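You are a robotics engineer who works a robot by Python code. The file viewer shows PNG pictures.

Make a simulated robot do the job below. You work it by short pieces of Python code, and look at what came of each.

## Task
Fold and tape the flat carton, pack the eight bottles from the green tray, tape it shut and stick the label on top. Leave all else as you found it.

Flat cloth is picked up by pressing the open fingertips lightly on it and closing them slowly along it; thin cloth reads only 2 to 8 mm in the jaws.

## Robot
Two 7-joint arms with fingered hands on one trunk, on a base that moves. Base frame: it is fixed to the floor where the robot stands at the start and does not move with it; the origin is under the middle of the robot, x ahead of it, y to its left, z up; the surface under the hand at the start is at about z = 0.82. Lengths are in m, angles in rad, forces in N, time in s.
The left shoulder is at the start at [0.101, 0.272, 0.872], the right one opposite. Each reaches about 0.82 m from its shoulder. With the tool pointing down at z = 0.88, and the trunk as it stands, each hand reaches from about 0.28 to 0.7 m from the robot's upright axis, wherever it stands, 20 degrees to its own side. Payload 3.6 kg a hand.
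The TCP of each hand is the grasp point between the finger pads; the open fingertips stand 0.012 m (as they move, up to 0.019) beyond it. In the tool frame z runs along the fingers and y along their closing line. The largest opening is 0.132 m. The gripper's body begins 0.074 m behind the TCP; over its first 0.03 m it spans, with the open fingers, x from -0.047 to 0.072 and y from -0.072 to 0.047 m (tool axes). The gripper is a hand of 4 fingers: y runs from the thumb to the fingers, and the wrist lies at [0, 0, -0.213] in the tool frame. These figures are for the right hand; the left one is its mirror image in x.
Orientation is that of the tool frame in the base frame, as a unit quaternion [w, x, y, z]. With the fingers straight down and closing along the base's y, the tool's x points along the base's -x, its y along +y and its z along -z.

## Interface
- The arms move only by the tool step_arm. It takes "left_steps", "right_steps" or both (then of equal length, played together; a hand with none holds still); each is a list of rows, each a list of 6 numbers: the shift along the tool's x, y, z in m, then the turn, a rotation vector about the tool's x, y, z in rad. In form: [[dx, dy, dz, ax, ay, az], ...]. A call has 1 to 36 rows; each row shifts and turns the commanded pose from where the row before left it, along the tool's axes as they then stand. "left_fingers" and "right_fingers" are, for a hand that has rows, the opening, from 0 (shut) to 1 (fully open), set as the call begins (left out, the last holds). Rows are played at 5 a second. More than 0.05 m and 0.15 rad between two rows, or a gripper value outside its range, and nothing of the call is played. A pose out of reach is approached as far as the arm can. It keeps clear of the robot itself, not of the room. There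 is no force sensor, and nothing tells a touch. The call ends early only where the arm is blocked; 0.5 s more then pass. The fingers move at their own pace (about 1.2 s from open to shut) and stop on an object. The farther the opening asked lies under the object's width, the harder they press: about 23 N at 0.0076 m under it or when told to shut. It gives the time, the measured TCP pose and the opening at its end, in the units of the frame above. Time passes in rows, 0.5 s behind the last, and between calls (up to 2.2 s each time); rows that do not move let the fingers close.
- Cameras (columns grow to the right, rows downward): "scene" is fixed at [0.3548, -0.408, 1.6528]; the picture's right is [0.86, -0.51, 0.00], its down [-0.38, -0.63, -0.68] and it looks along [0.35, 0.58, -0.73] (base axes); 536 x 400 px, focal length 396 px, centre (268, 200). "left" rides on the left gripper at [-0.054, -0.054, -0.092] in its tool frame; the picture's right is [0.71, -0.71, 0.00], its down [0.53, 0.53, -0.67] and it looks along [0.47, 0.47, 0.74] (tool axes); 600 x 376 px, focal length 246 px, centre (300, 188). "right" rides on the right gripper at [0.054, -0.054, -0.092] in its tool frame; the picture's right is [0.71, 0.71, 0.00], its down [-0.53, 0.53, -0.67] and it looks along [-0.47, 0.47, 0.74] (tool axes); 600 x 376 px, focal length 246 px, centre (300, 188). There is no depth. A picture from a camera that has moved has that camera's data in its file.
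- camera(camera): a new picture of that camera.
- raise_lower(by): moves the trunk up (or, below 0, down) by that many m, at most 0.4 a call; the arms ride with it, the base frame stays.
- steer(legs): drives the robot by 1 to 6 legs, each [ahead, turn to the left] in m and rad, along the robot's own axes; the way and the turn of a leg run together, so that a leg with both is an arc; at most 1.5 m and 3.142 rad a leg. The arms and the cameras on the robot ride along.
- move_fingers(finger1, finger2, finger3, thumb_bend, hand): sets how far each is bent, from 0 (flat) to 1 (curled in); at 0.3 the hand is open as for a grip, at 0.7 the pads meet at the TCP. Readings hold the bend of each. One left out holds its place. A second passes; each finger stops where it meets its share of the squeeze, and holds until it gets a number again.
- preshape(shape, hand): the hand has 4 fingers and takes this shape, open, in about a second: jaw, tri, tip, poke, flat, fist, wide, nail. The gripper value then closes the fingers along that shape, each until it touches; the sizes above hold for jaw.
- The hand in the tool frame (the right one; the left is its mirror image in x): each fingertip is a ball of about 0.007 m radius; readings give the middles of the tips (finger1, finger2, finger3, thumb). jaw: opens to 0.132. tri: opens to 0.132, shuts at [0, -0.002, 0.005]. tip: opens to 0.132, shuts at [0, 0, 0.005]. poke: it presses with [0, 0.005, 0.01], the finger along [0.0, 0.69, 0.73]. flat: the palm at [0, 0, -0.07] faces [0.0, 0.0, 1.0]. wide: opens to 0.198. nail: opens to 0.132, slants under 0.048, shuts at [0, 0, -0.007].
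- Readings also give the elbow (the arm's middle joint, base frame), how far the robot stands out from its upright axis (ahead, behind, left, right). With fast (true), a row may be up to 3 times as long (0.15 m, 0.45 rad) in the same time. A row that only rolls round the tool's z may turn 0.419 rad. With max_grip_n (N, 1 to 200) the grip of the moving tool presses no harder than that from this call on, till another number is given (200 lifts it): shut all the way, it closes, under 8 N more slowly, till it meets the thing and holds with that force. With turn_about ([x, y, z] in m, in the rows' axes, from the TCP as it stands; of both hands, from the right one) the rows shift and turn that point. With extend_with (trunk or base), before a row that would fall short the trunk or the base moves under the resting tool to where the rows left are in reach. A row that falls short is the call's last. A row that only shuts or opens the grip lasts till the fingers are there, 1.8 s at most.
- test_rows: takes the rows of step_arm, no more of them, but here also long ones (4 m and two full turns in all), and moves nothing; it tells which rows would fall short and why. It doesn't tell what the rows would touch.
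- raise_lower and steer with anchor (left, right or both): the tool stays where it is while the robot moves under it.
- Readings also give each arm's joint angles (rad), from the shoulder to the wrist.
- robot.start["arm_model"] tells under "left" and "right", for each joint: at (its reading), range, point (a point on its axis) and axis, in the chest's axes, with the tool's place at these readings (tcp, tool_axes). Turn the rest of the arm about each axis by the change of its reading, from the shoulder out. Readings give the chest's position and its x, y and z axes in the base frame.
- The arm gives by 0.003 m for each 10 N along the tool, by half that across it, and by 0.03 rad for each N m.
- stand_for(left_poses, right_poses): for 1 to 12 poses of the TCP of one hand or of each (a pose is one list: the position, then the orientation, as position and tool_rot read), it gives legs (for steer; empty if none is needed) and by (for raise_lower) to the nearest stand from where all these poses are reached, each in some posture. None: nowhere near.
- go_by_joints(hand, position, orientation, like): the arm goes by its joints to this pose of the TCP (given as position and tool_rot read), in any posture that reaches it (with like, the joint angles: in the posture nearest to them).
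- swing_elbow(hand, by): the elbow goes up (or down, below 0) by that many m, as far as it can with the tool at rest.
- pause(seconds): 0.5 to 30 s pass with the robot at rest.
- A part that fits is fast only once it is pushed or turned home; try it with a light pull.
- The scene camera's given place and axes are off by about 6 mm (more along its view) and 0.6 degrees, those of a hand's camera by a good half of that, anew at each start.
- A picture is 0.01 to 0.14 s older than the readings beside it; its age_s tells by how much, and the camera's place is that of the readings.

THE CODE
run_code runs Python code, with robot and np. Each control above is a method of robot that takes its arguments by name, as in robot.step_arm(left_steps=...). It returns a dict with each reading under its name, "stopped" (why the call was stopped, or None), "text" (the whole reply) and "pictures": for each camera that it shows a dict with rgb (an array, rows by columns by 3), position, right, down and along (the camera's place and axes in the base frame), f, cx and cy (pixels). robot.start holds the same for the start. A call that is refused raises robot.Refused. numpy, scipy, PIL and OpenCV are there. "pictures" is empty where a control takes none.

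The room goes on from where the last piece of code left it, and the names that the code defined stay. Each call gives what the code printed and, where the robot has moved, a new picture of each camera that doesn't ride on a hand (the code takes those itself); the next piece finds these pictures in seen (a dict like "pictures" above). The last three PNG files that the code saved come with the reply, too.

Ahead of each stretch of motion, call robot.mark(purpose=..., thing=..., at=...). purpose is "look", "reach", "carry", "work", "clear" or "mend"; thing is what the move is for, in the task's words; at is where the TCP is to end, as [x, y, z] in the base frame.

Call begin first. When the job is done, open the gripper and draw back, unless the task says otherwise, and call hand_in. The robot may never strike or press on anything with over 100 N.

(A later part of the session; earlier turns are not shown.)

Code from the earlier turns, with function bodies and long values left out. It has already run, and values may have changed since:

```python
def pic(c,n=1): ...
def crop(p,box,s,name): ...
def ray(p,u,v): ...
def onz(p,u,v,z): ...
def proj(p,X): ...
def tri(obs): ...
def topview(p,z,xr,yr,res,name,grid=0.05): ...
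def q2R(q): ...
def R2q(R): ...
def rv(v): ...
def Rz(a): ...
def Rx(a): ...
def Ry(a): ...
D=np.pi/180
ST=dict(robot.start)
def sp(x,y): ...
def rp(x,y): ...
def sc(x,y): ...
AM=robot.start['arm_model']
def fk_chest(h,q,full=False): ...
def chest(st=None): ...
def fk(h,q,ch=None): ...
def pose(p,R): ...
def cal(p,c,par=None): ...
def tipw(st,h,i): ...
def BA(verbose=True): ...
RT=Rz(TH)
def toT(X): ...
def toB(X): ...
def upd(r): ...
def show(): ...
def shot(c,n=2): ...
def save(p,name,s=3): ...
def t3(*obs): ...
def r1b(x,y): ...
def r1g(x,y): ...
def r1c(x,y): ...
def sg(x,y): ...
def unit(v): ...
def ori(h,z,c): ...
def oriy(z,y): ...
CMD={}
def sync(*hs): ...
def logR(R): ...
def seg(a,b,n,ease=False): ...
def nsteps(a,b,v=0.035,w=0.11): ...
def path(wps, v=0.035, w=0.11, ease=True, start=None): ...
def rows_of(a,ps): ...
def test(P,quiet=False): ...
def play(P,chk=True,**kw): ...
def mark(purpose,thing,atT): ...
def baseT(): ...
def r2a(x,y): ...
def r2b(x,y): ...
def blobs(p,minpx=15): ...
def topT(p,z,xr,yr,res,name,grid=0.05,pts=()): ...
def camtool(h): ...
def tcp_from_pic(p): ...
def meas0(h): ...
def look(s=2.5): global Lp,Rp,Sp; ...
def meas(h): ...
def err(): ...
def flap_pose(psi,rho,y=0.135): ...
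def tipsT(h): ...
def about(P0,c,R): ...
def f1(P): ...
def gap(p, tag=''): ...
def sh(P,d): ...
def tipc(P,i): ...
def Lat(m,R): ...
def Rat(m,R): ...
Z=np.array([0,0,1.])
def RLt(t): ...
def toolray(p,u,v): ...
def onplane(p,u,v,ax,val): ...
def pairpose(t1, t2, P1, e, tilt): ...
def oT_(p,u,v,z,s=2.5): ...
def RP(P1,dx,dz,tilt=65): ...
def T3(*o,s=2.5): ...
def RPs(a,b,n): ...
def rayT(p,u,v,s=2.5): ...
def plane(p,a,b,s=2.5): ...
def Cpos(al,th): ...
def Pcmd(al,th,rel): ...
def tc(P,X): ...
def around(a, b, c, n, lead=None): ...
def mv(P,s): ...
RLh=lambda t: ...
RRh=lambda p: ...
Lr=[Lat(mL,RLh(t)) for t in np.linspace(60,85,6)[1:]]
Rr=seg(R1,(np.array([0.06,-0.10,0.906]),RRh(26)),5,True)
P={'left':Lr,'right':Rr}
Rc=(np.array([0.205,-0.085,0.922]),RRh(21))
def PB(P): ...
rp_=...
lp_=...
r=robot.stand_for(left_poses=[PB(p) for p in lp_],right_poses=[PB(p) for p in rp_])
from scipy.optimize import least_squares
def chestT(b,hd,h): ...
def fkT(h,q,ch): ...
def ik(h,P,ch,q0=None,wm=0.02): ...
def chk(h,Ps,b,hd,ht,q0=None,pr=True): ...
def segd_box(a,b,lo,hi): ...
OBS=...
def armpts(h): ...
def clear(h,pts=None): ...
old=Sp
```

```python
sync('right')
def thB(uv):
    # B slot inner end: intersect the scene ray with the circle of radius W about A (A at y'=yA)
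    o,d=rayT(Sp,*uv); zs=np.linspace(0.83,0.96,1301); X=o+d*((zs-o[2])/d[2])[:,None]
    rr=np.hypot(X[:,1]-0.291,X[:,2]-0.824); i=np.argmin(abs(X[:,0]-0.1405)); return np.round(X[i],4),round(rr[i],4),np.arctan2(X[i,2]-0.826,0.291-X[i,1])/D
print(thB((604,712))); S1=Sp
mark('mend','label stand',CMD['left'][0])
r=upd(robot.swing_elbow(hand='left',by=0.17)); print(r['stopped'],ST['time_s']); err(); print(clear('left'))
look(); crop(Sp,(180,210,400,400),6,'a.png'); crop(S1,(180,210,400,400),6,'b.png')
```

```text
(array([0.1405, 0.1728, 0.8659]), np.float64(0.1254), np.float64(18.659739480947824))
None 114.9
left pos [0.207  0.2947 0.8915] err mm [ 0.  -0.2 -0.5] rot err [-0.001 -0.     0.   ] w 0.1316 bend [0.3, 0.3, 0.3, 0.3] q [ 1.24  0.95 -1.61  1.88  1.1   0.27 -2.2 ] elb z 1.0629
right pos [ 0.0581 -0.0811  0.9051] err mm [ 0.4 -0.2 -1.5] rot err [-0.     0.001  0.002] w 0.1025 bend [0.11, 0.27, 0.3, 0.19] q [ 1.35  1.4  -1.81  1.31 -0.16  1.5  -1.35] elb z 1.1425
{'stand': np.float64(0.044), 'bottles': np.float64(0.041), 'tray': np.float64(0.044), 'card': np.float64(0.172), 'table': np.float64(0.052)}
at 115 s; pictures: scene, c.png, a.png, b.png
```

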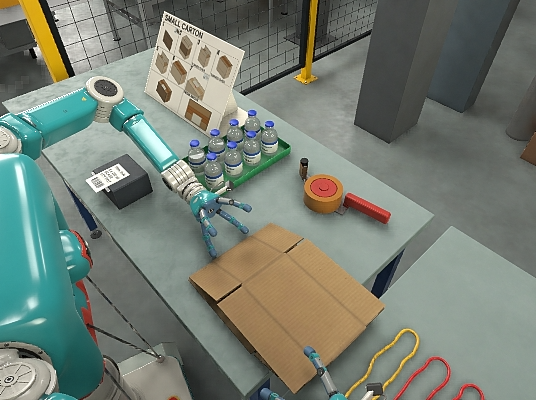

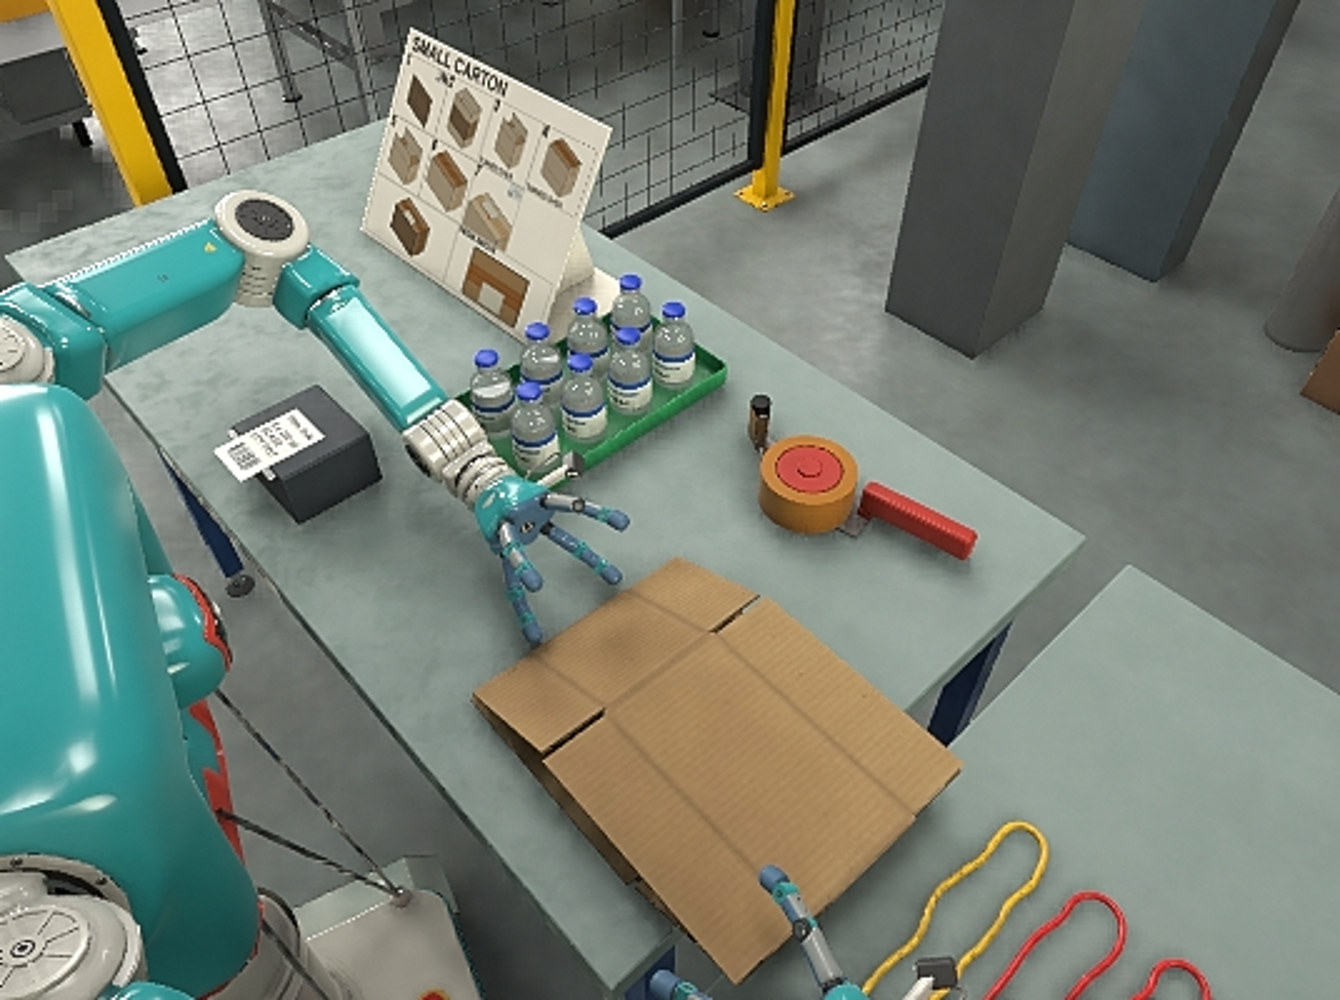

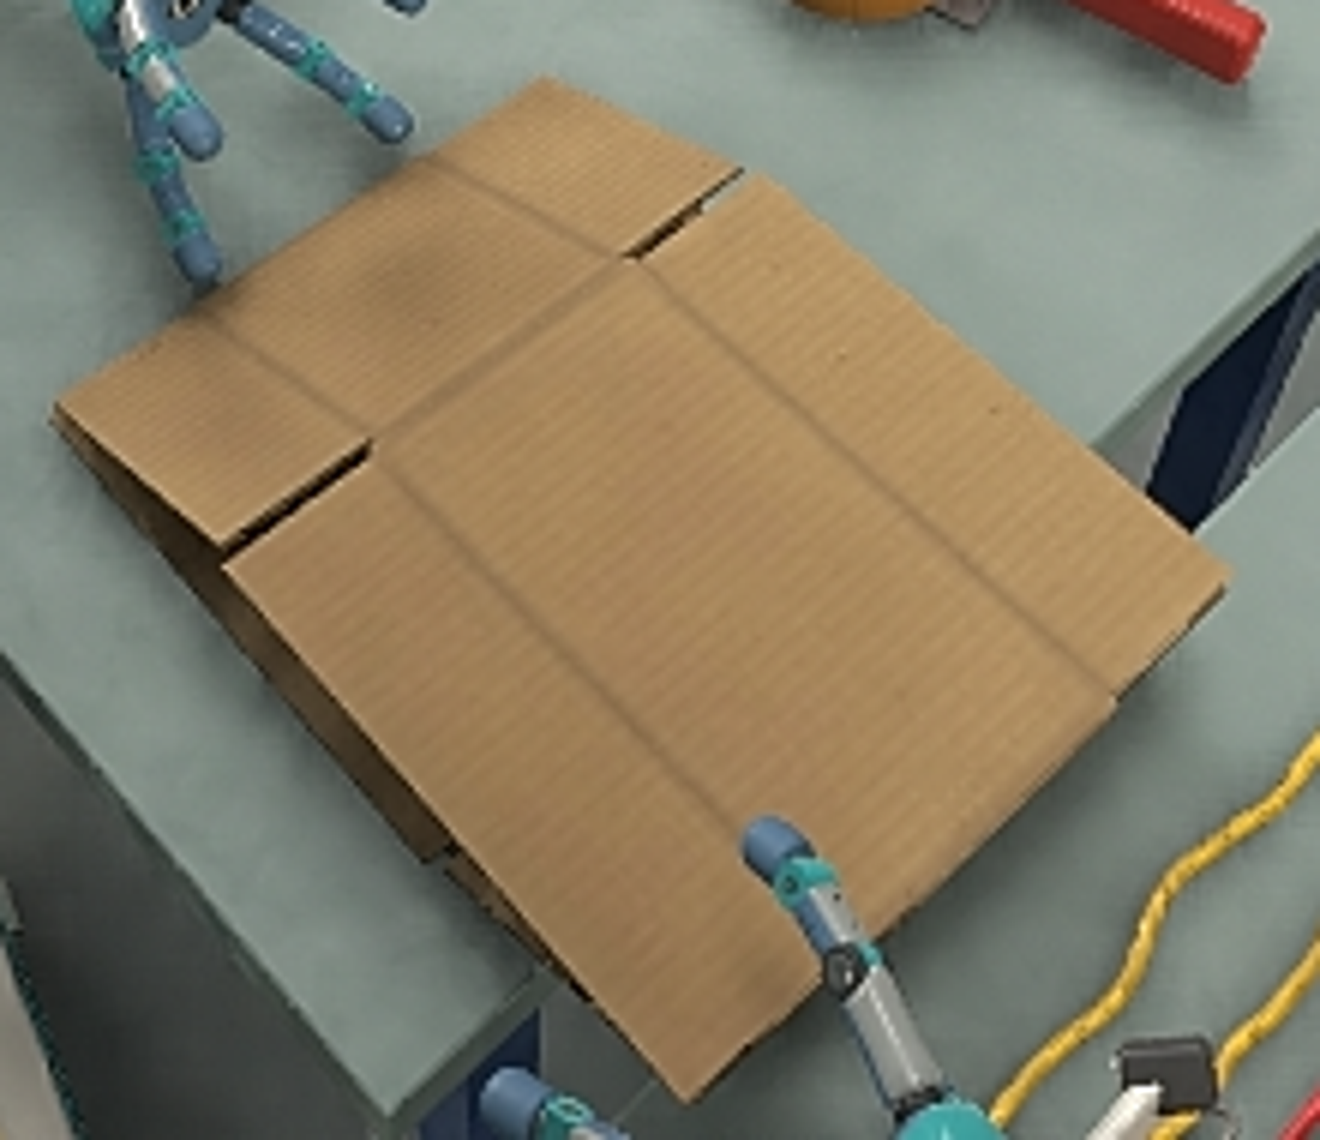

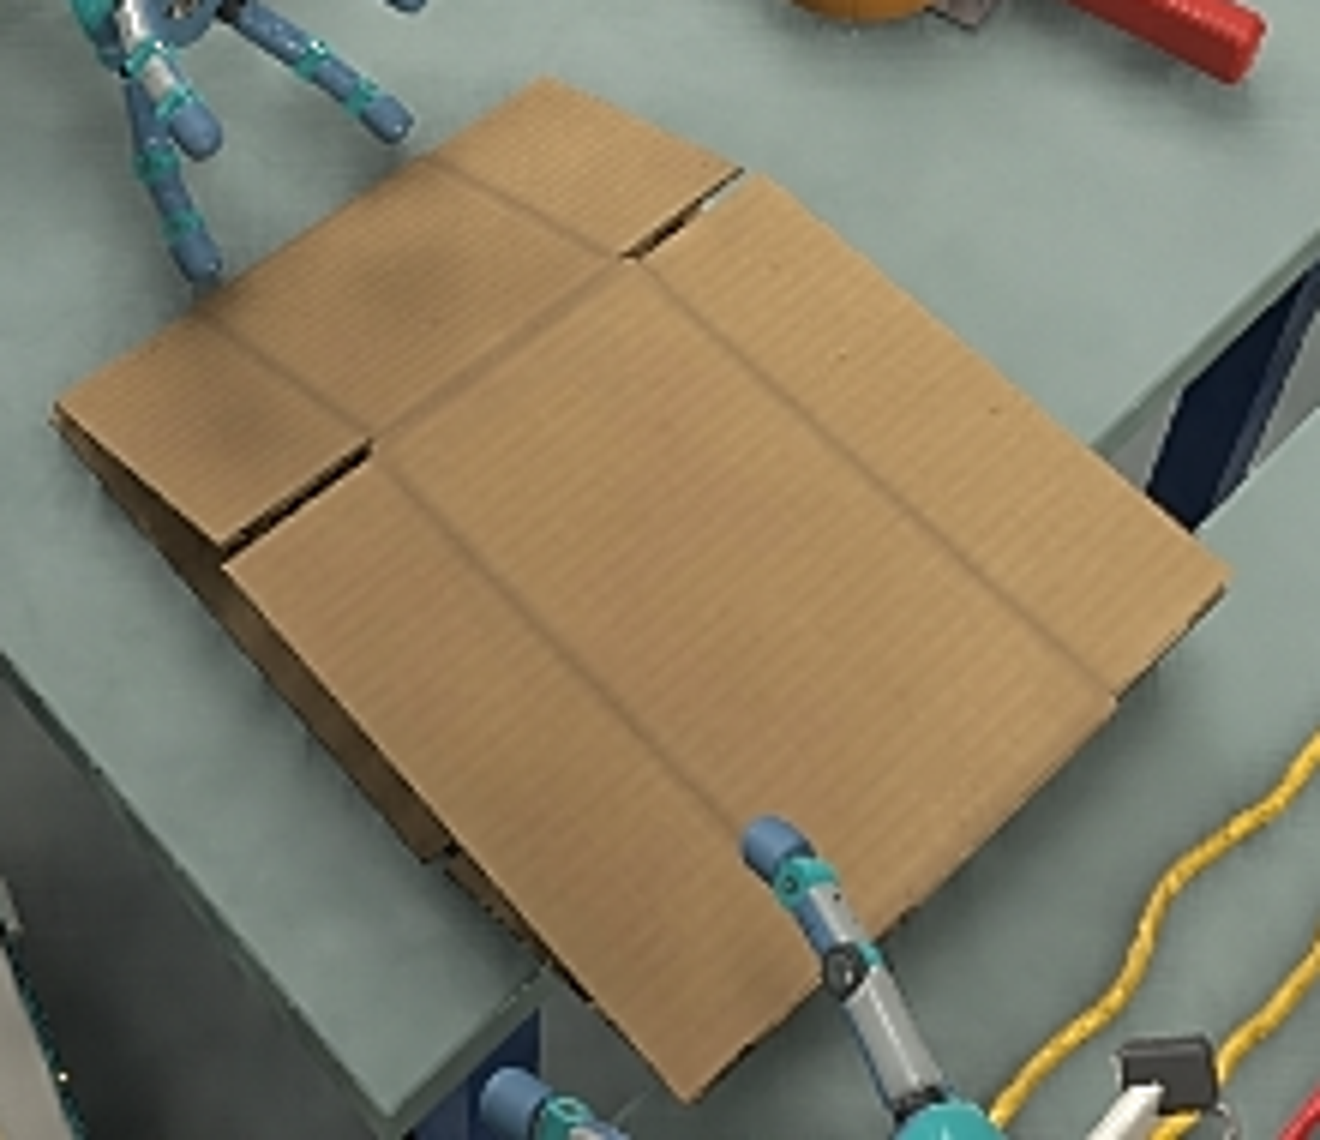

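```python
def jac(h,q,ch):
    p,R,pts,axs=fk_chest(h,q,True); c,C=ch; p=c+C@p; pts=c+pts@C.T; axs=axs@C.T
    return np.vstack([np.cross(axs,p-pts).T,axs.T]),p,C@R,pts
def chNow():
    c,C=chest(); return toT(c),RT.T@C
def simarm(h,Ps,q0=None,chs=None,Wt=np.ones(7),lam=1e-3,sub=4,kn=0.0,qn=None):
    q=np.array(ST[h+'_joint angles'] if q0 is None else q0,float); o=[]; ch=chNow() if chs is None else chs[0]
    rg=np.array(AM[h]['range']); _,p,R,_=jac(h,q,ch); prev=(p,R)
    for i,P in enumerate(Ps):
        if chs is not None: ch=chs[min(i,len(chs)-1)]
        for T in seg(prev,P,sub):
            for it in range(2):
                J,p,R,pts=jac(h,q,ch); e=np.concatenate([T[0]-p,logR(T[1]@R.T)]); Wi=np.diag(1/Wt)
                Jp=Wi@J.T@np.linalg.inv(J@Wi@J.T+lam**2*np.eye(6)); dq=Jp@e
                if kn and it==0: dq+=(np.eye(7)-Jp@J)@(kn*((rg.mean(1) if qn is None else qn)-q))
                q=np.clip(q+dq,rg[:,0],rg[:,1])
        prev=P; J,p,R,pts=jac(h,q,ch); o.append((q.copy(),pts,np.linalg.norm(p-P[0])))
    return o
q0=[1.62,0.85,-1.91,1.91,-1.13,-0.09,0.32]
for kn in (0,0.01,0.03):
    o=simarm('left',Lr,q0,kn=kn); print(kn,[np.round(x[1][3][2],3) for x in o],np.round(o[-1][0],2),np.round(o[-2][0],2))
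```

```text
0 [np.float64(1.097), np.float64(1.033), np.float64(0.981), np.float64(0.938), np.float64(0.903)] [ 0.59  0.73 -0.82  1.83 -1.04  0.4  -0.44] [ 0.72  0.81 -0.96  1.86 -1.12  0.31 -0.26]
0.01 [np.float64(1.097), np.float64(1.037), np.float64(0.985), np.float64(0.942), np.float64(0.907)] [ 0.6   0.74 -0.84  1.83 -1.    0.38 -0.46] [ 0.73  0.82 -0.98  1.86 -1.08  0.29 -0.29]
0.03 [np.float64(1.096), np.float64(1.043), np.float64(0.993), np.float64(0.95), np.float64(0.915)] [ 0.63  0.76 -0.88  1.83 -0.93  0.35 -0.52] [ 0.76  0.84 -1.02  1.86 -1.    0.26 -0.35]
at 115 s; pictures: none, as the robot has not moved
```

```python
def foresee(h,Ps,q0=None,chs=None,pr=True):
    o=simarm(h,Ps,q0,chs,kn=0.01); cl={}
    for q,pts,e in o:
        for k,v in clear(h,pts).items(): cl[k]=min(cl.get(k,9),float(v))
    rg=np.array(AM[h]['range']); Q=np.array([x[0] for x in o]); m=np.minimum(Q-rg[:,0],rg[:,1]-Q).min(0)
    if pr: print(' ',h,'elbow z %.3f..%.3f end'%(min(x[1][3][2] for x in o),max(x[1][3][2] for x in o)),np.round(o[-1][1][3],2),'q',np.round(Q[-1],2),'min|q6| %.2f'%abs(Q[:,5]).min(),'margin %.2f (j%d)'%(m.min(),m.argmin()+1),'err %.3f'%max(x[2] for x in o),{k:v for k,v in cl.items() if v<0.06})
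    return o,cl
_play=play
def play(P,safe=0.005,**kw):
    for h in P:
        o,cl=foresee(h,P[h])
        if min(cl.values())<safe: raise RuntimeError('forearm too close %s'%cl)
    try: return _play(P,**kw)
    except RuntimeError as e:
        if str(e)=='stopped': sync(*P)
        raise
def arcch(b,hd,ht,dist,turn,n=10):
    o=[]; b=np.array(b,float)
    for i in range(n):
        hd2=hd+turn*(i+0.5)/n; b=b+dist/n*np.array([np.cos(hd2*D),np.sin(hd2*D)]); o.append(chestT(b,hd+turn*(i+1)/n,ht))
    return o
chs=arcch((-0.2455,0.386),-15,0.25,0.052,15)
oL_,_=foresee('left',[CMD['left']]*10,chs=chs); oR_,_=foresee('right',[CMD['right']]*10,chs=chs)
for t in (80,84,88):
    foresee('left',seg(CMD['left'],Lat([0.205,0.2995,0.829],RLh(t)),4),oL_[-1][0],[chs[-1]])
print(CMD['left'][1][:,2])
```

```text
left elbow z 1.030..1.057 end [0.14 0.77 1.03] q [ 1.24  0.67 -1.53  1.78  0.45  0.19 -1.61] min|q6| 0.19 margin 0.64 (j4) err 0.000 {'stand': 0.026, 'bottles': 0.041, 'tray': 0.043, 'table': 0.051}
  right elbow z 1.143..1.195 end [-0.14 -0.2   1.19] q [ 0.78  1.96 -1.52  1.71 -0.11  1.39 -1.56] min|q6| 1.39 margin 0.52 (j6) err 0.000 {}
  left elbow z 1.013..1.026 end [0.13 0.77 1.01] q [ 1.19  0.65 -1.5   1.76  0.27  0.21 -1.45] min|q6| 0.20 margin 0.74 (j4) err 0.000 {'stand': 0.012, 'bottles': 0.043, 'tray': 0.034, 'table': 0.038}
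  left elbow z 0.993..1.021 end [0.12 0.77 0.99] q [ 1.11  0.65 -1.45  1.74  0.25  0.27 -1.49] min|q6| 0.21 margin 0.74 (j4) err 0.000 {'stand': -0.004, 'bottles': 0.042, 'tray': 0.027, 'table': 0.027}
  left elbow z 0.974..1.016 end [0.11 0.78 0.97] q [ 1.04  0.64 -1.4   1.71  0.24  0.33 -1.53] min|q6| 0.23 margin 0.75 (j4) err 0.000 {'stand': -0.019, 'bottles': 0.041, 'tray': 0.021, 'table': 0.016}
[ 0.01   -0.9833 -0.1818]
at 115 s; pictures: none, as the robot has not moved
```

```python
Lc=(np.array([0.205,0.318,0.85]),RLh(42)); Rc=(np.array([0.09,-0.115,0.895]),RRh(26))
P=path({'left':[Lc],'right':[Rc]},v=0.03,w=0.1)
oL_,_=foresee('left',P['left']); foresee('left',[Lc]*10,oL_[-1][0],chs); test(P)
```

```text
left elbow z 1.069..1.223 end [0.17 0.65 1.22] q [ 1.92  0.76 -2.23  1.91  0.89  0.04 -1.49] min|q6| 0.00 margin 0.34 (j3) err 0.000 {'stand': 0.047, 'bottles': 0.041, 'tray': 0.047, 'table': 0.056}
  left elbow z 1.220..1.223 end [0.15 0.65 1.22] q [ 1.97  0.47 -2.15  1.81  0.47  0.09 -1.04] min|q6| 0.04 margin 0.34 (j3) err 0.000 {}
7 rows; every row is in reach
left fingertips at the last pose, as now bent (base frame): [[0.634, 0.226, 0.812], [0.533, 0.206, 0.812], [0.548, 0.13, 0.881], [0.649, 0.151, 0.881]]
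right fingertips at the last pose, as now bent (base frame): [[0.636, -0.287, 0.839], [0.517, -0.301, 0.847], [0.509, -0.25, 0.939], [0.609, -0.229, 0.938]]
at 115 s; pictures: scene
```

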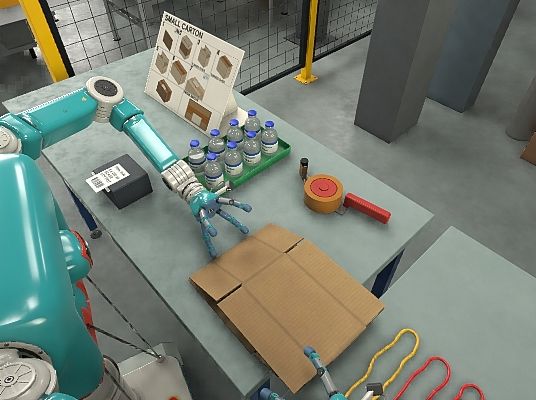

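```python
mark('reach','flat carton',Lc[0])
play(P,left_fingers=0.06,right_fingers=0.09); err()
r=upd(robot.steer(legs=[[0.052,15*D]],anchor='both')); print(r['stopped']); err(); print(baseT()[0],baseT()[1]/D,clear('left'))
print(ST['left_fingertips'],ST['right_fingertips'])
look()
```

```text
left elbow z 1.069..1.223 end [0.17 0.65 1.22] q [ 1.92  0.76 -2.23  1.91  0.89  0.04 -1.49] min|q6| 0.00 margin 0.34 (j3) err 0.000 {'stand': 0.047, 'bottles': 0.041, 'tray': 0.047, 'table': 0.056}
  right elbow z 1.089..1.136 end [-0.15 -0.19  1.09] q [ 1.14  1.25 -1.47  0.96 -0.3   1.69 -1.29] min|q6| 1.51 margin 0.31 (j6) err 0.000 {}
left pos [0.2052 0.3191 0.8497] err mm [ 0.2  1.1 -0.3] rot err [ 0.001 -0.003  0.002] w 0.0302 bend [0.63, 0.63, 0.63, 0.58] q [ 1.94  0.75 -2.25  1.92  1.26  0.05 -1.85] elb z 1.2263
right pos [ 0.0899 -0.1137  0.8934] err mm [-0.1  1.3 -1.6] rot err [-0.003 -0.001 -0.   ] w 0.0296 bend [0.64, 0.66, 0.62, 0.58] q [ 1.29  1.24 -1.78  0.96 -0.13  1.67 -1.39] elb z 1.1128
None
left pos [0.2052 0.3177 0.8497] err mm [ 0.2 -0.3 -0.3] rot err [-0.001  0.003  0.003] w 0.0087 bend [0.68, 0.68, 0.68, 0.67] q [ 2.06  0.44 -2.28  1.84  1.24  0.2  -1.75] elb z 1.2435
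right pos [ 0.0896 -0.116   0.8943] err mm [-0.4 -1.  -0.7] rot err [ 0.005 -0.003  0.002] w 0.0116 bend [0.66, 0.66, 0.66, 0.66] q [ 1.07  1.84 -1.82  1.52 -0.09  1.47 -1.58] elb z 1.174
[-0.1955  0.366 ] -0.14084409738353523 {'stand': np.float64(0.147), 'bottles': np.float64(0.063), 'tray': np.float64(0.09), 'card': np.float64(0.205), 'table': np.float64(0.1)}
[[-0.0104, 0.0005, 0.0046], [-0.0002, 0.0099, 0.0047], [0.0098, -0.0003, 0.0051], [0.0001, -0.0117, 0.0055]] [[0.0135, -0.0007, 0.0048], [0.0003, 0.013, 0.0049], [-0.0126, -0.0006, 0.0054], [-0.0004, -0.0125, 0.0054]]
at 120 s; pictures: scene, a.png, b.png, c.png
```

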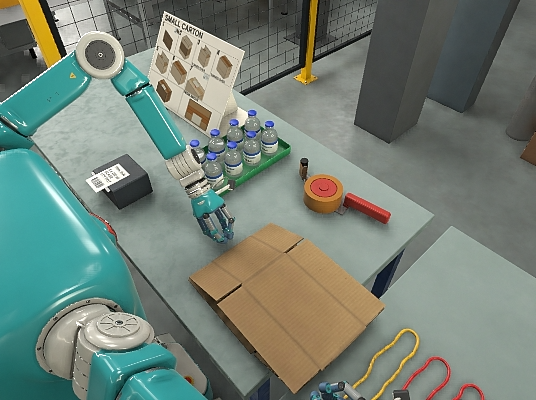

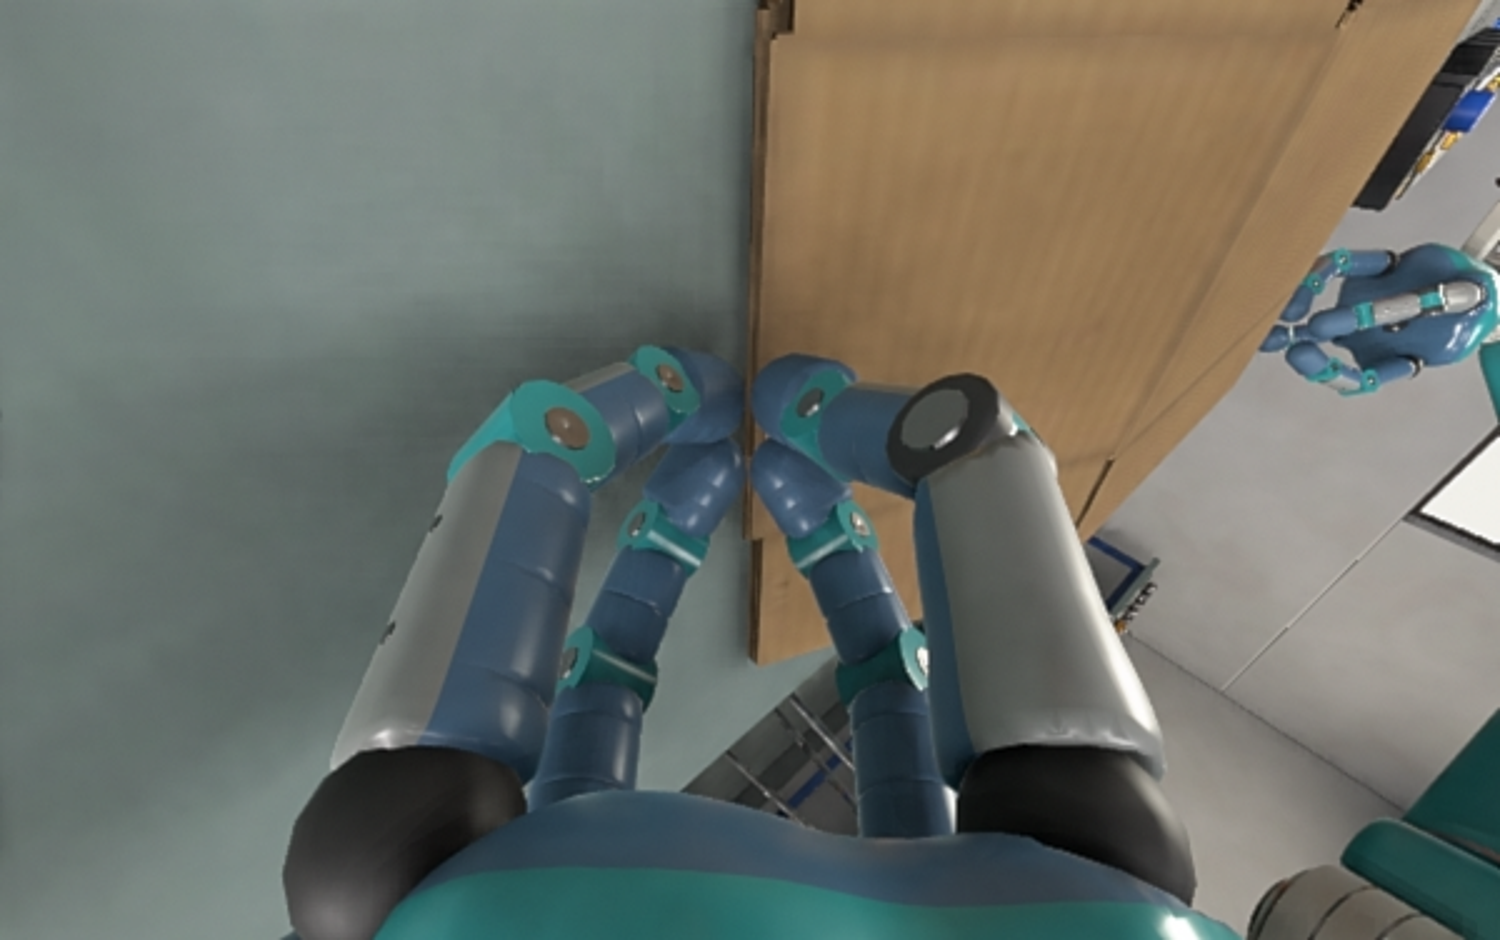

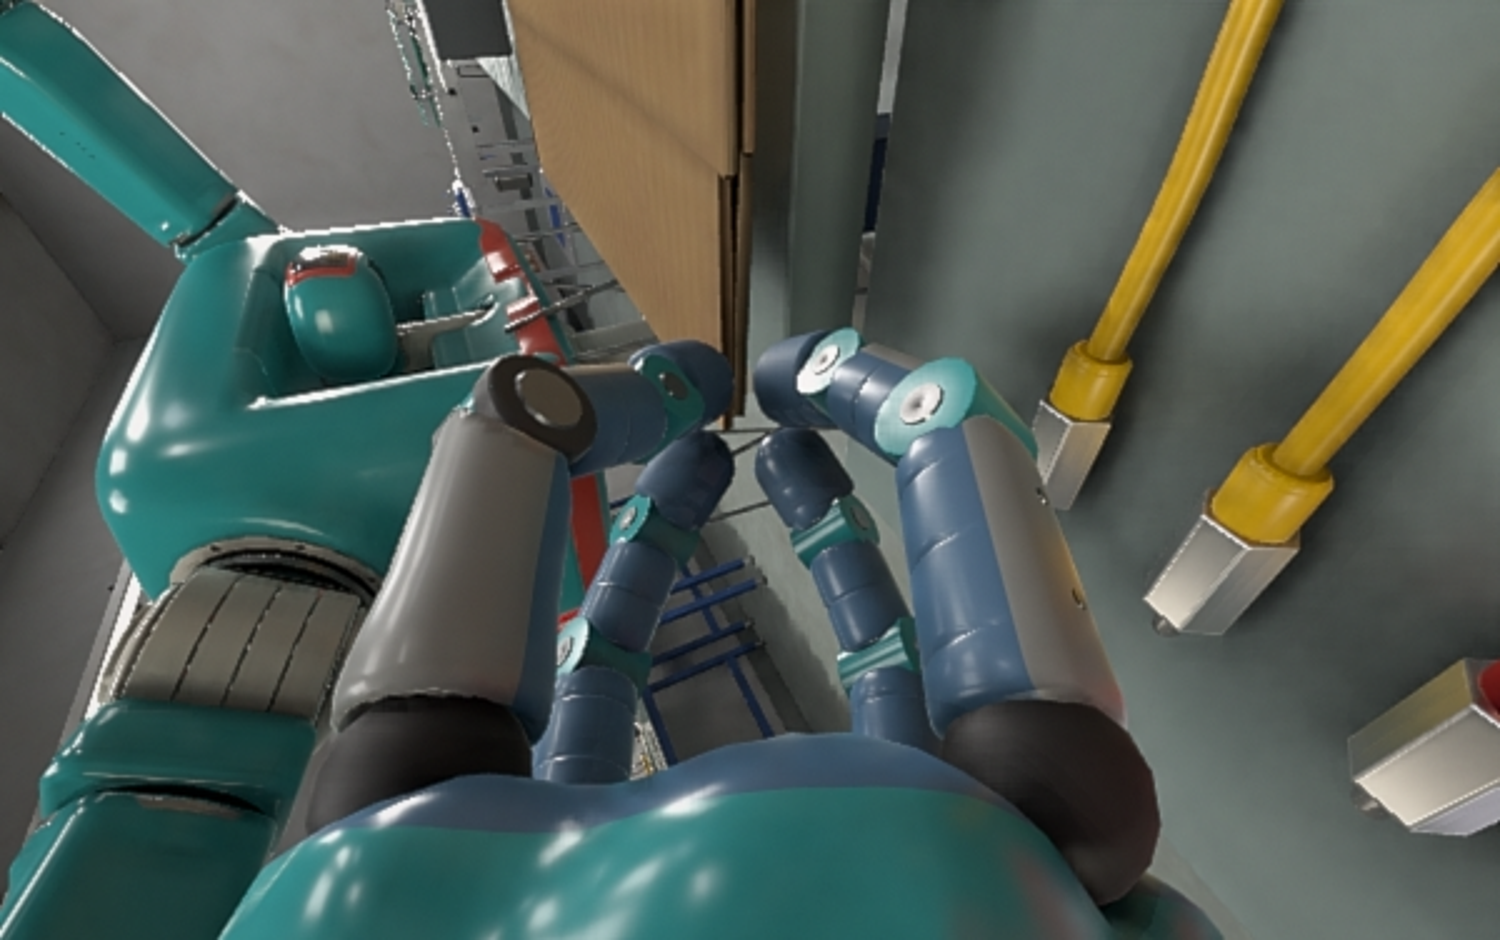

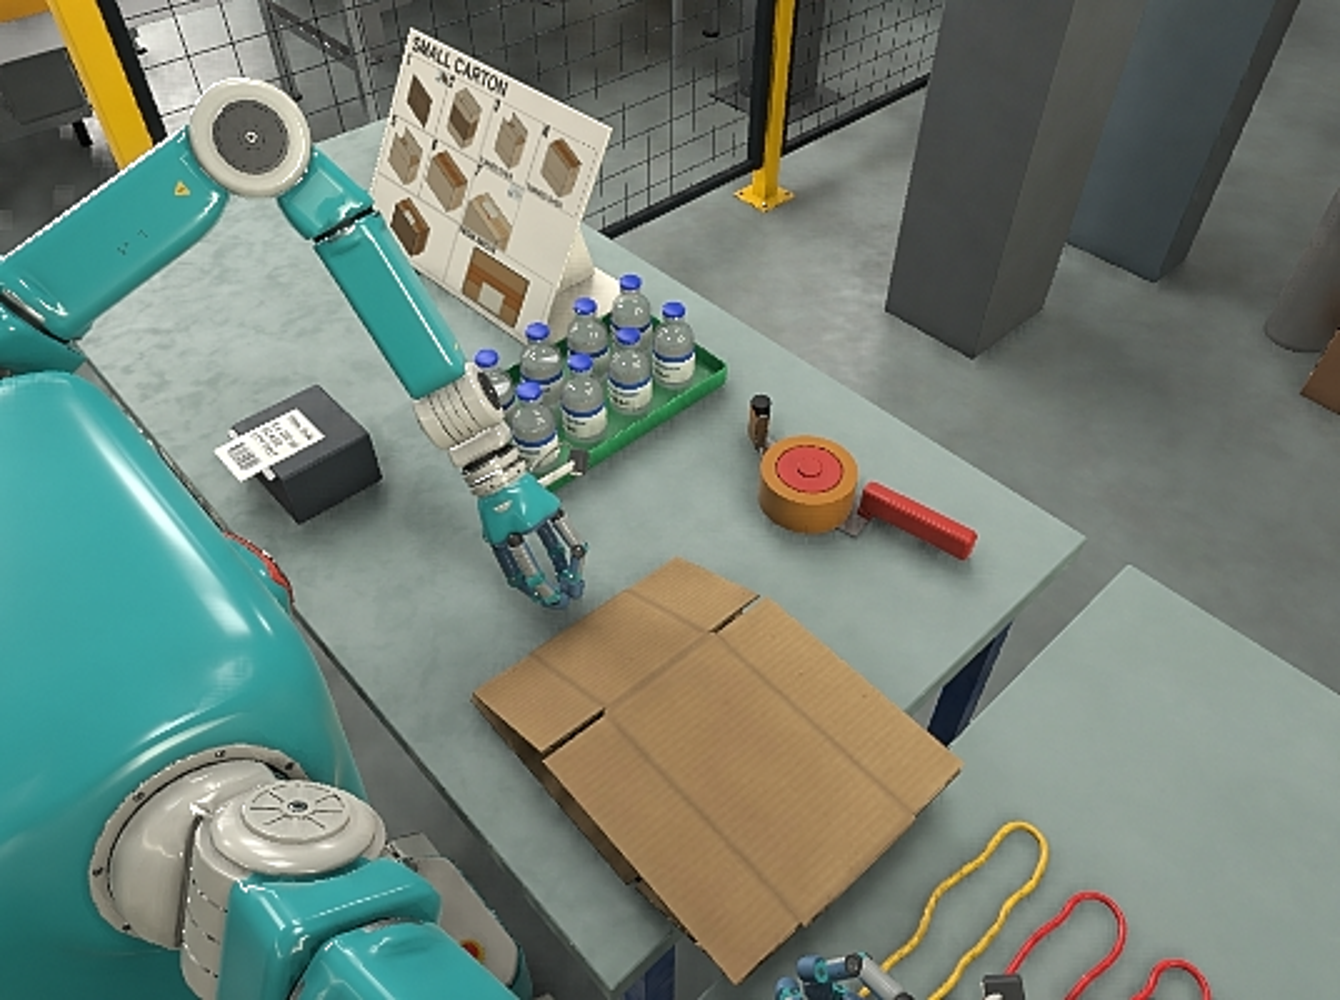

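```python
sync()
print('C notch top',T3((Sp,803,922),(Rp,724,176)),'C flap corner',T3((Sp,737,983),(Rp,724,428)))
print('B slot',T3((Sp,604,712),(Lp,1111,460)),T3((Sp,712,633),(Lp,1340,25)))
print('A',oT_(Lp,751,540,0.8255),oT_(Lp,775,40,0.8255),oT_(Lp,743,537,0.821),oT_(Lp,757,12,0.821))
print('D',oT_(Sp,626,882,0.8215))
```

```text
C notch top (array([ 0.1278, -0.0772,  0.8807]), [[-0.2, 0.8], [-1.5, -2.7]]) C flap corner (array([ 0.0606, -0.0737,  0.8808]), [[0.0, 0.4], [-0.5, -0.8]])
B slot (array([0.1356, 0.1671, 0.8783]), [[-0.3, 0.0], [0.4, -0.6]]) (array([0.265 , 0.1628, 0.8784]), [[-0.5, 0.4], [3.0, -2.9]])
A [0.144  0.2962 0.8255] [0.2658 0.2917 0.8255] [0.141  0.2954 0.821 ] [0.2693 0.2917 0.821 ]
D [0.0646 0.057  0.8215]
at 120 s; pictures: none, as the robot has not moved
```

```python
Lw_,Ww_=0.246,0.137; yw=-2*D; u=np.array([-np.sin(yw),np.cos(yw),0]); A0=np.array([0.205,0.2935,0.823])
def Aof(b): return A0+u*min(0,-0.0025+(0.0154*np.cos(b*D)-0.0105)/np.sin(b*D))
def Vpose(C,th,pitch,t=None):
    t=np.interp(th,[18,90,128],[0.005,0.0058,0.0073]) if t is None else t
    bis=u*np.cos(th/2*D)-Z*np.sin(th/2*D); R=Rz(yw)@RRh(pitch); return (C-bis*t-R[:,2]*0.005,R)
def Cof(th,A=None,Wr=None): 
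    A=Aof(th) if A is None else A; Wr=Wr or Ww_; return A-u*(Lw_+Wr*np.cos(th*D))+Z*Wr*np.sin(th*D)
RLy=Rz(yw)@RLh(42); LS=(np.array([0.205,0.2998,0.8365]),RLy)
V0=Vpose(Cof(23)+Z*0.001,23,22)
P=path({'left':[sh(LS,[0,0.008,0.006]),LS],'right':[sh(V0,-V0[1][:,2]*0.02),V0]},v=[0.025,0.007],ease=False)
ths=[25,28,32,37,43,49,55,61,67,73,79,83,86]
arc=[Vpose(Cof(t)+Z*0.001+u*0.003,t,max(22,t/2)) for t in ths]
foresee('right',P['right']+arc); print(V0[0],arc[-1][0])
mark('reach','flat carton',V0[0]); play(P); err(); look()
```

```text
right elbow z 1.110..1.165 end [-0.08 -0.22  1.16] q [ 0.88  1.72 -0.94  1.87 -0.59  1.13 -0.63] min|q6| 1.13 margin 0.46 (j6) err 0.000 {}
[ 0.1917 -0.088   0.8804] [0.1955 0.0213 0.968 ]
  left elbow z 1.213..1.238 end [0.15 0.62 1.21] q [ 1.96  0.43 -2.18  1.76  0.7   0.13 -1.29] min|q6| 0.13 margin 0.30 (j3) err 0.000 {}
  right elbow z 1.110..1.165 end [-0.05 -0.21  1.11] q [ 0.86  1.55 -1.4   1.26 -0.1   1.48 -1.37] min|q6| 1.47 margin 0.46 (j6) err 0.000 {}
left pos [0.2044 0.2994 0.837 ] err mm [-0.6 -0.4  0.5] rot err [ 0.003  0.001 -0.001] w 0.0087 bend [0.68, 0.68, 0.68, 0.67] q [ 2.06  0.35 -2.3   1.76  1.2   0.24 -1.7 ] elb z 1.2332
right pos [ 0.1905 -0.0872  0.8803] err mm [-1.1  0.7 -0.1] rot err [-0.     0.001  0.001] w 0.0116 bend [0.66, 0.66, 0.66, 0.66] q [ 1.08  1.56 -1.72  1.27  0.01  1.47 -1.46] elb z 1.128
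at 123 s; pictures: scene, a.png, b.png, c.png
```

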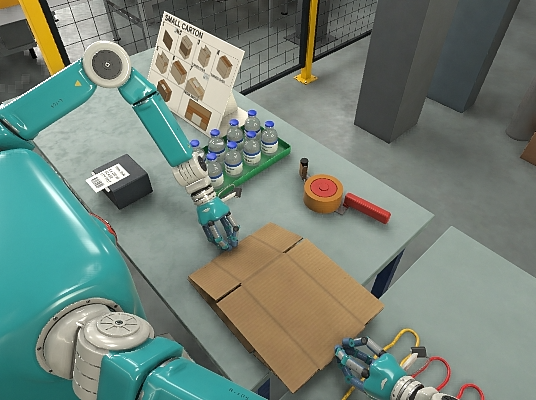

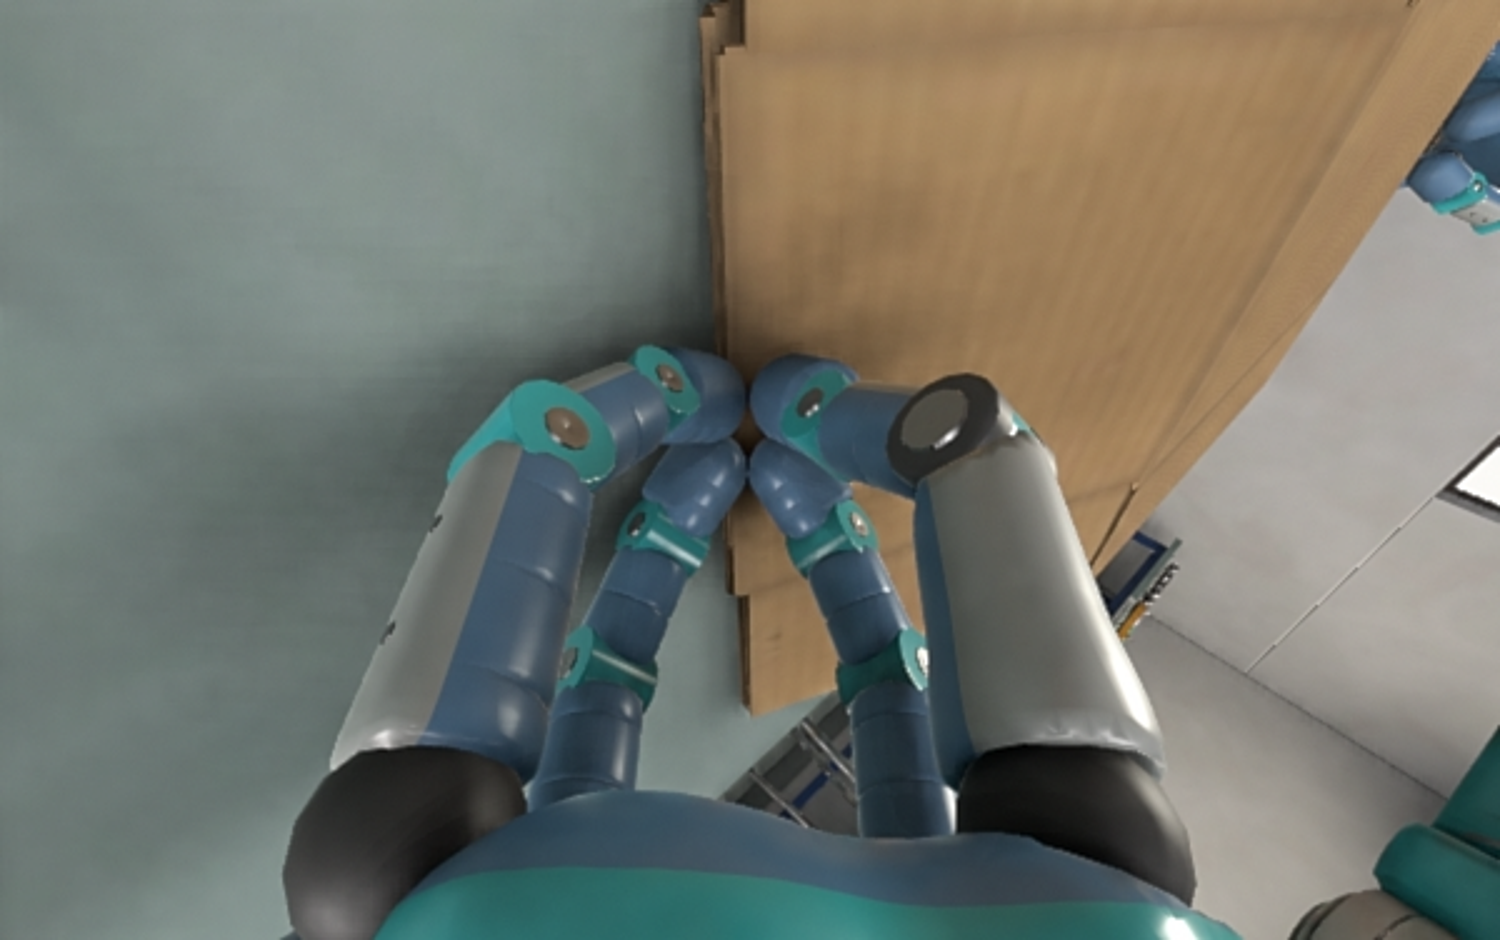

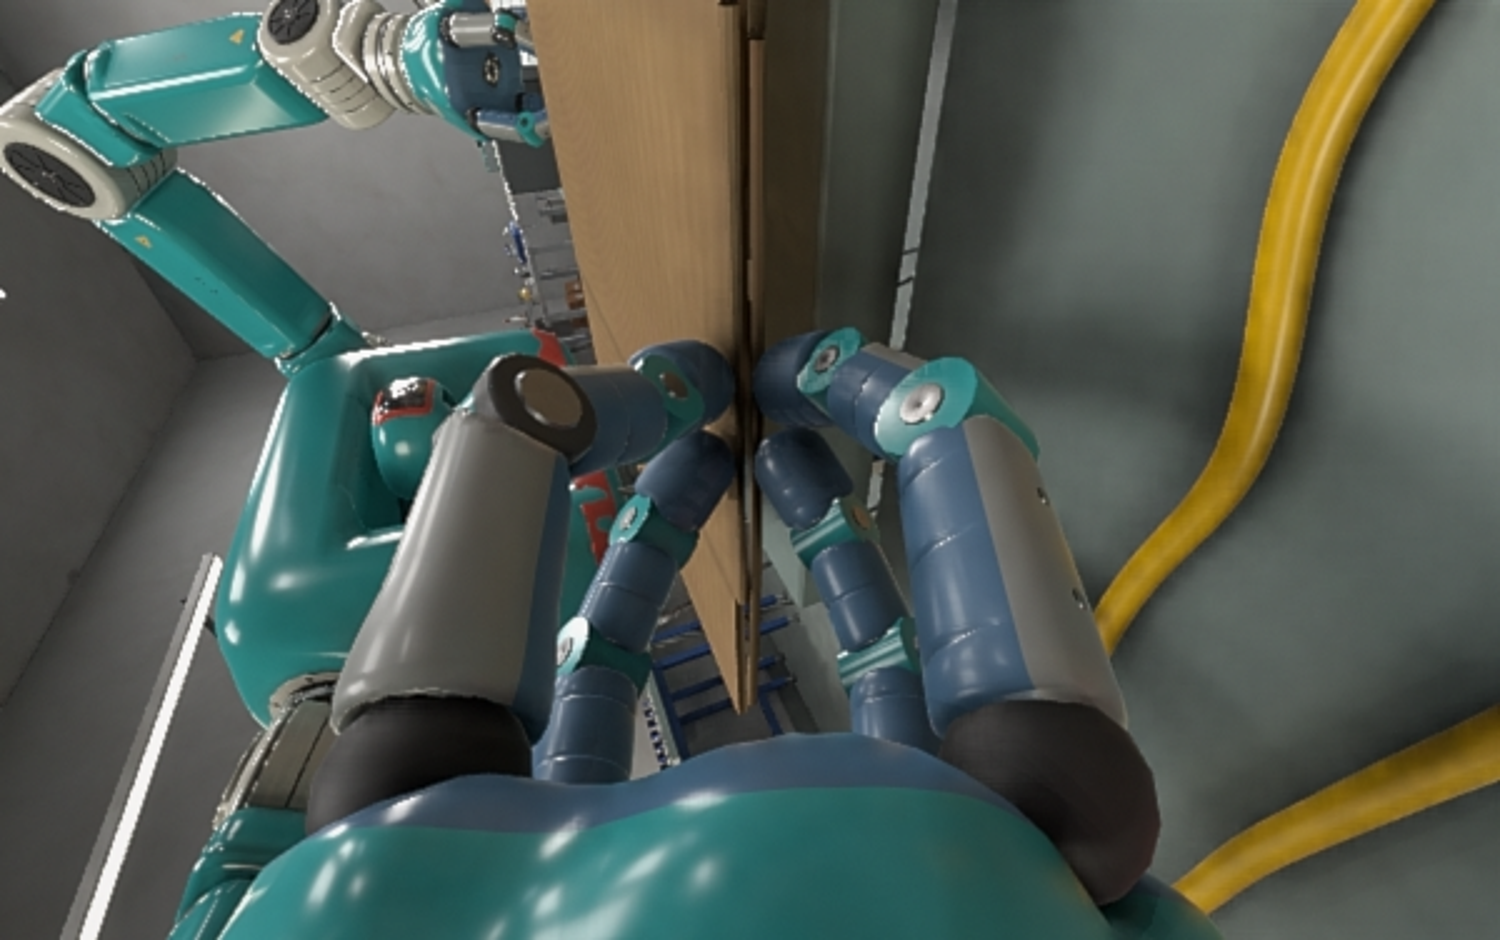

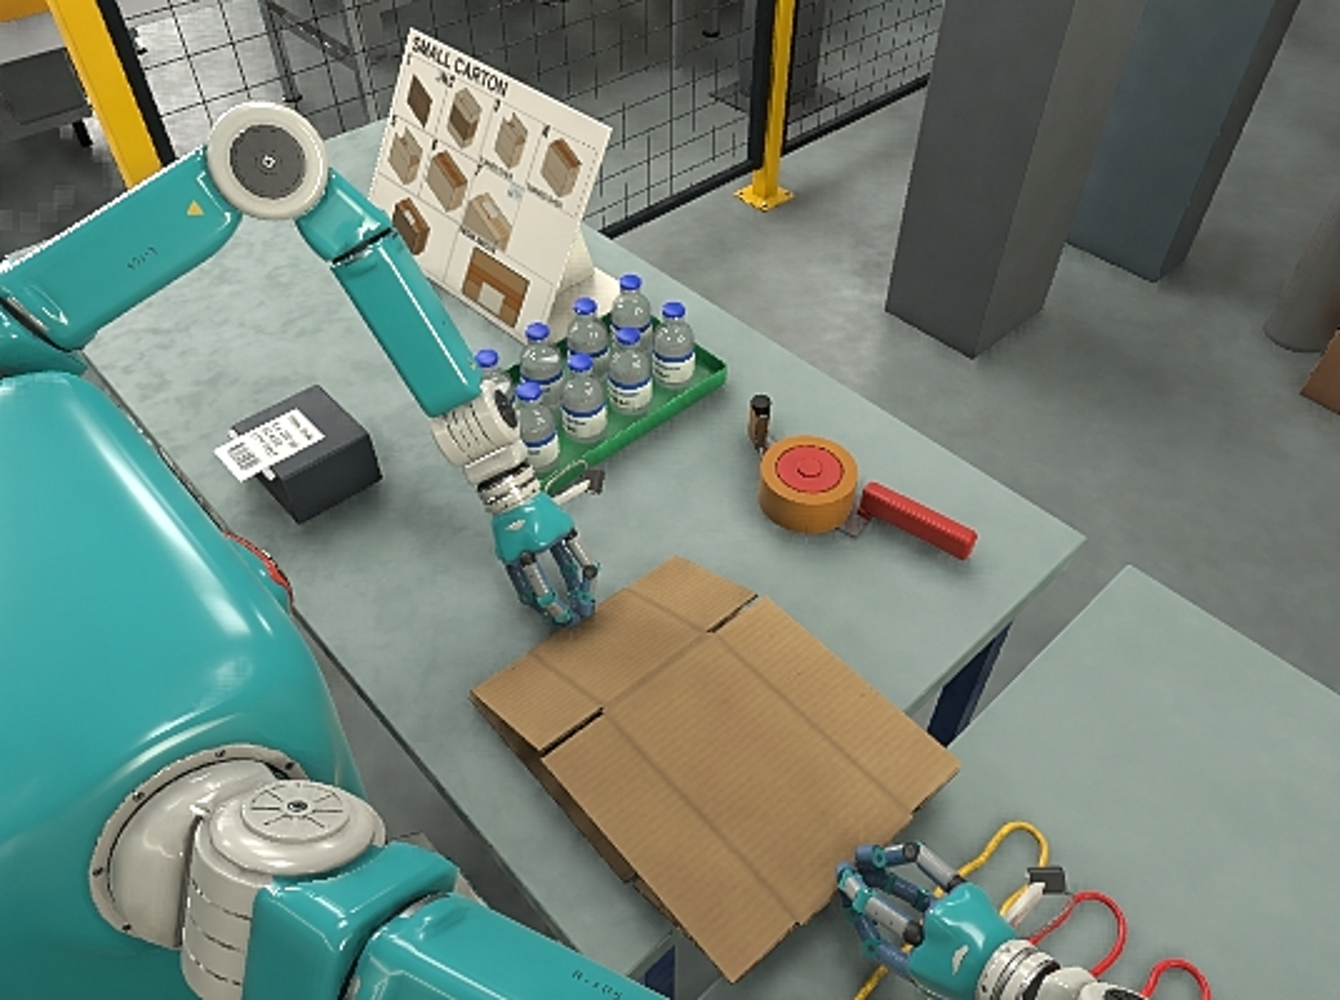

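```python
mark('work','flat carton',arc[-1][0])
play({'right':arc}); err(); look()
```

```text
right elbow z 1.127..1.173 end [-0.08 -0.21  1.17] q [ 1.03  1.74 -1.12  1.87 -0.56  1.11 -0.66] min|q6| 1.11 margin 0.54 (j6) err 0.000 {}
left pos [0.2046 0.301  0.8372] err mm [-0.4  1.2  0.7] rot err [ 0.001 -0.002  0.001] w 0.0068 bend [0.68, 0.68, 0.67, 0.68] q [ 2.06  0.36 -2.3   1.77  1.2   0.24 -1.7 ] elb z 1.2311
right pos [0.1944 0.022  0.9697] err mm [-1.1  0.7  1.7] rot err [-0.002 -0.002 -0.003] w 0.0114 bend [0.66, 0.66, 0.65, 0.66] q [ 1.49  1.77 -1.64  1.89 -0.49  1.07 -0.74] elb z 1.1944
at 126 s; pictures: scene, a.png, b.png, c.png
```

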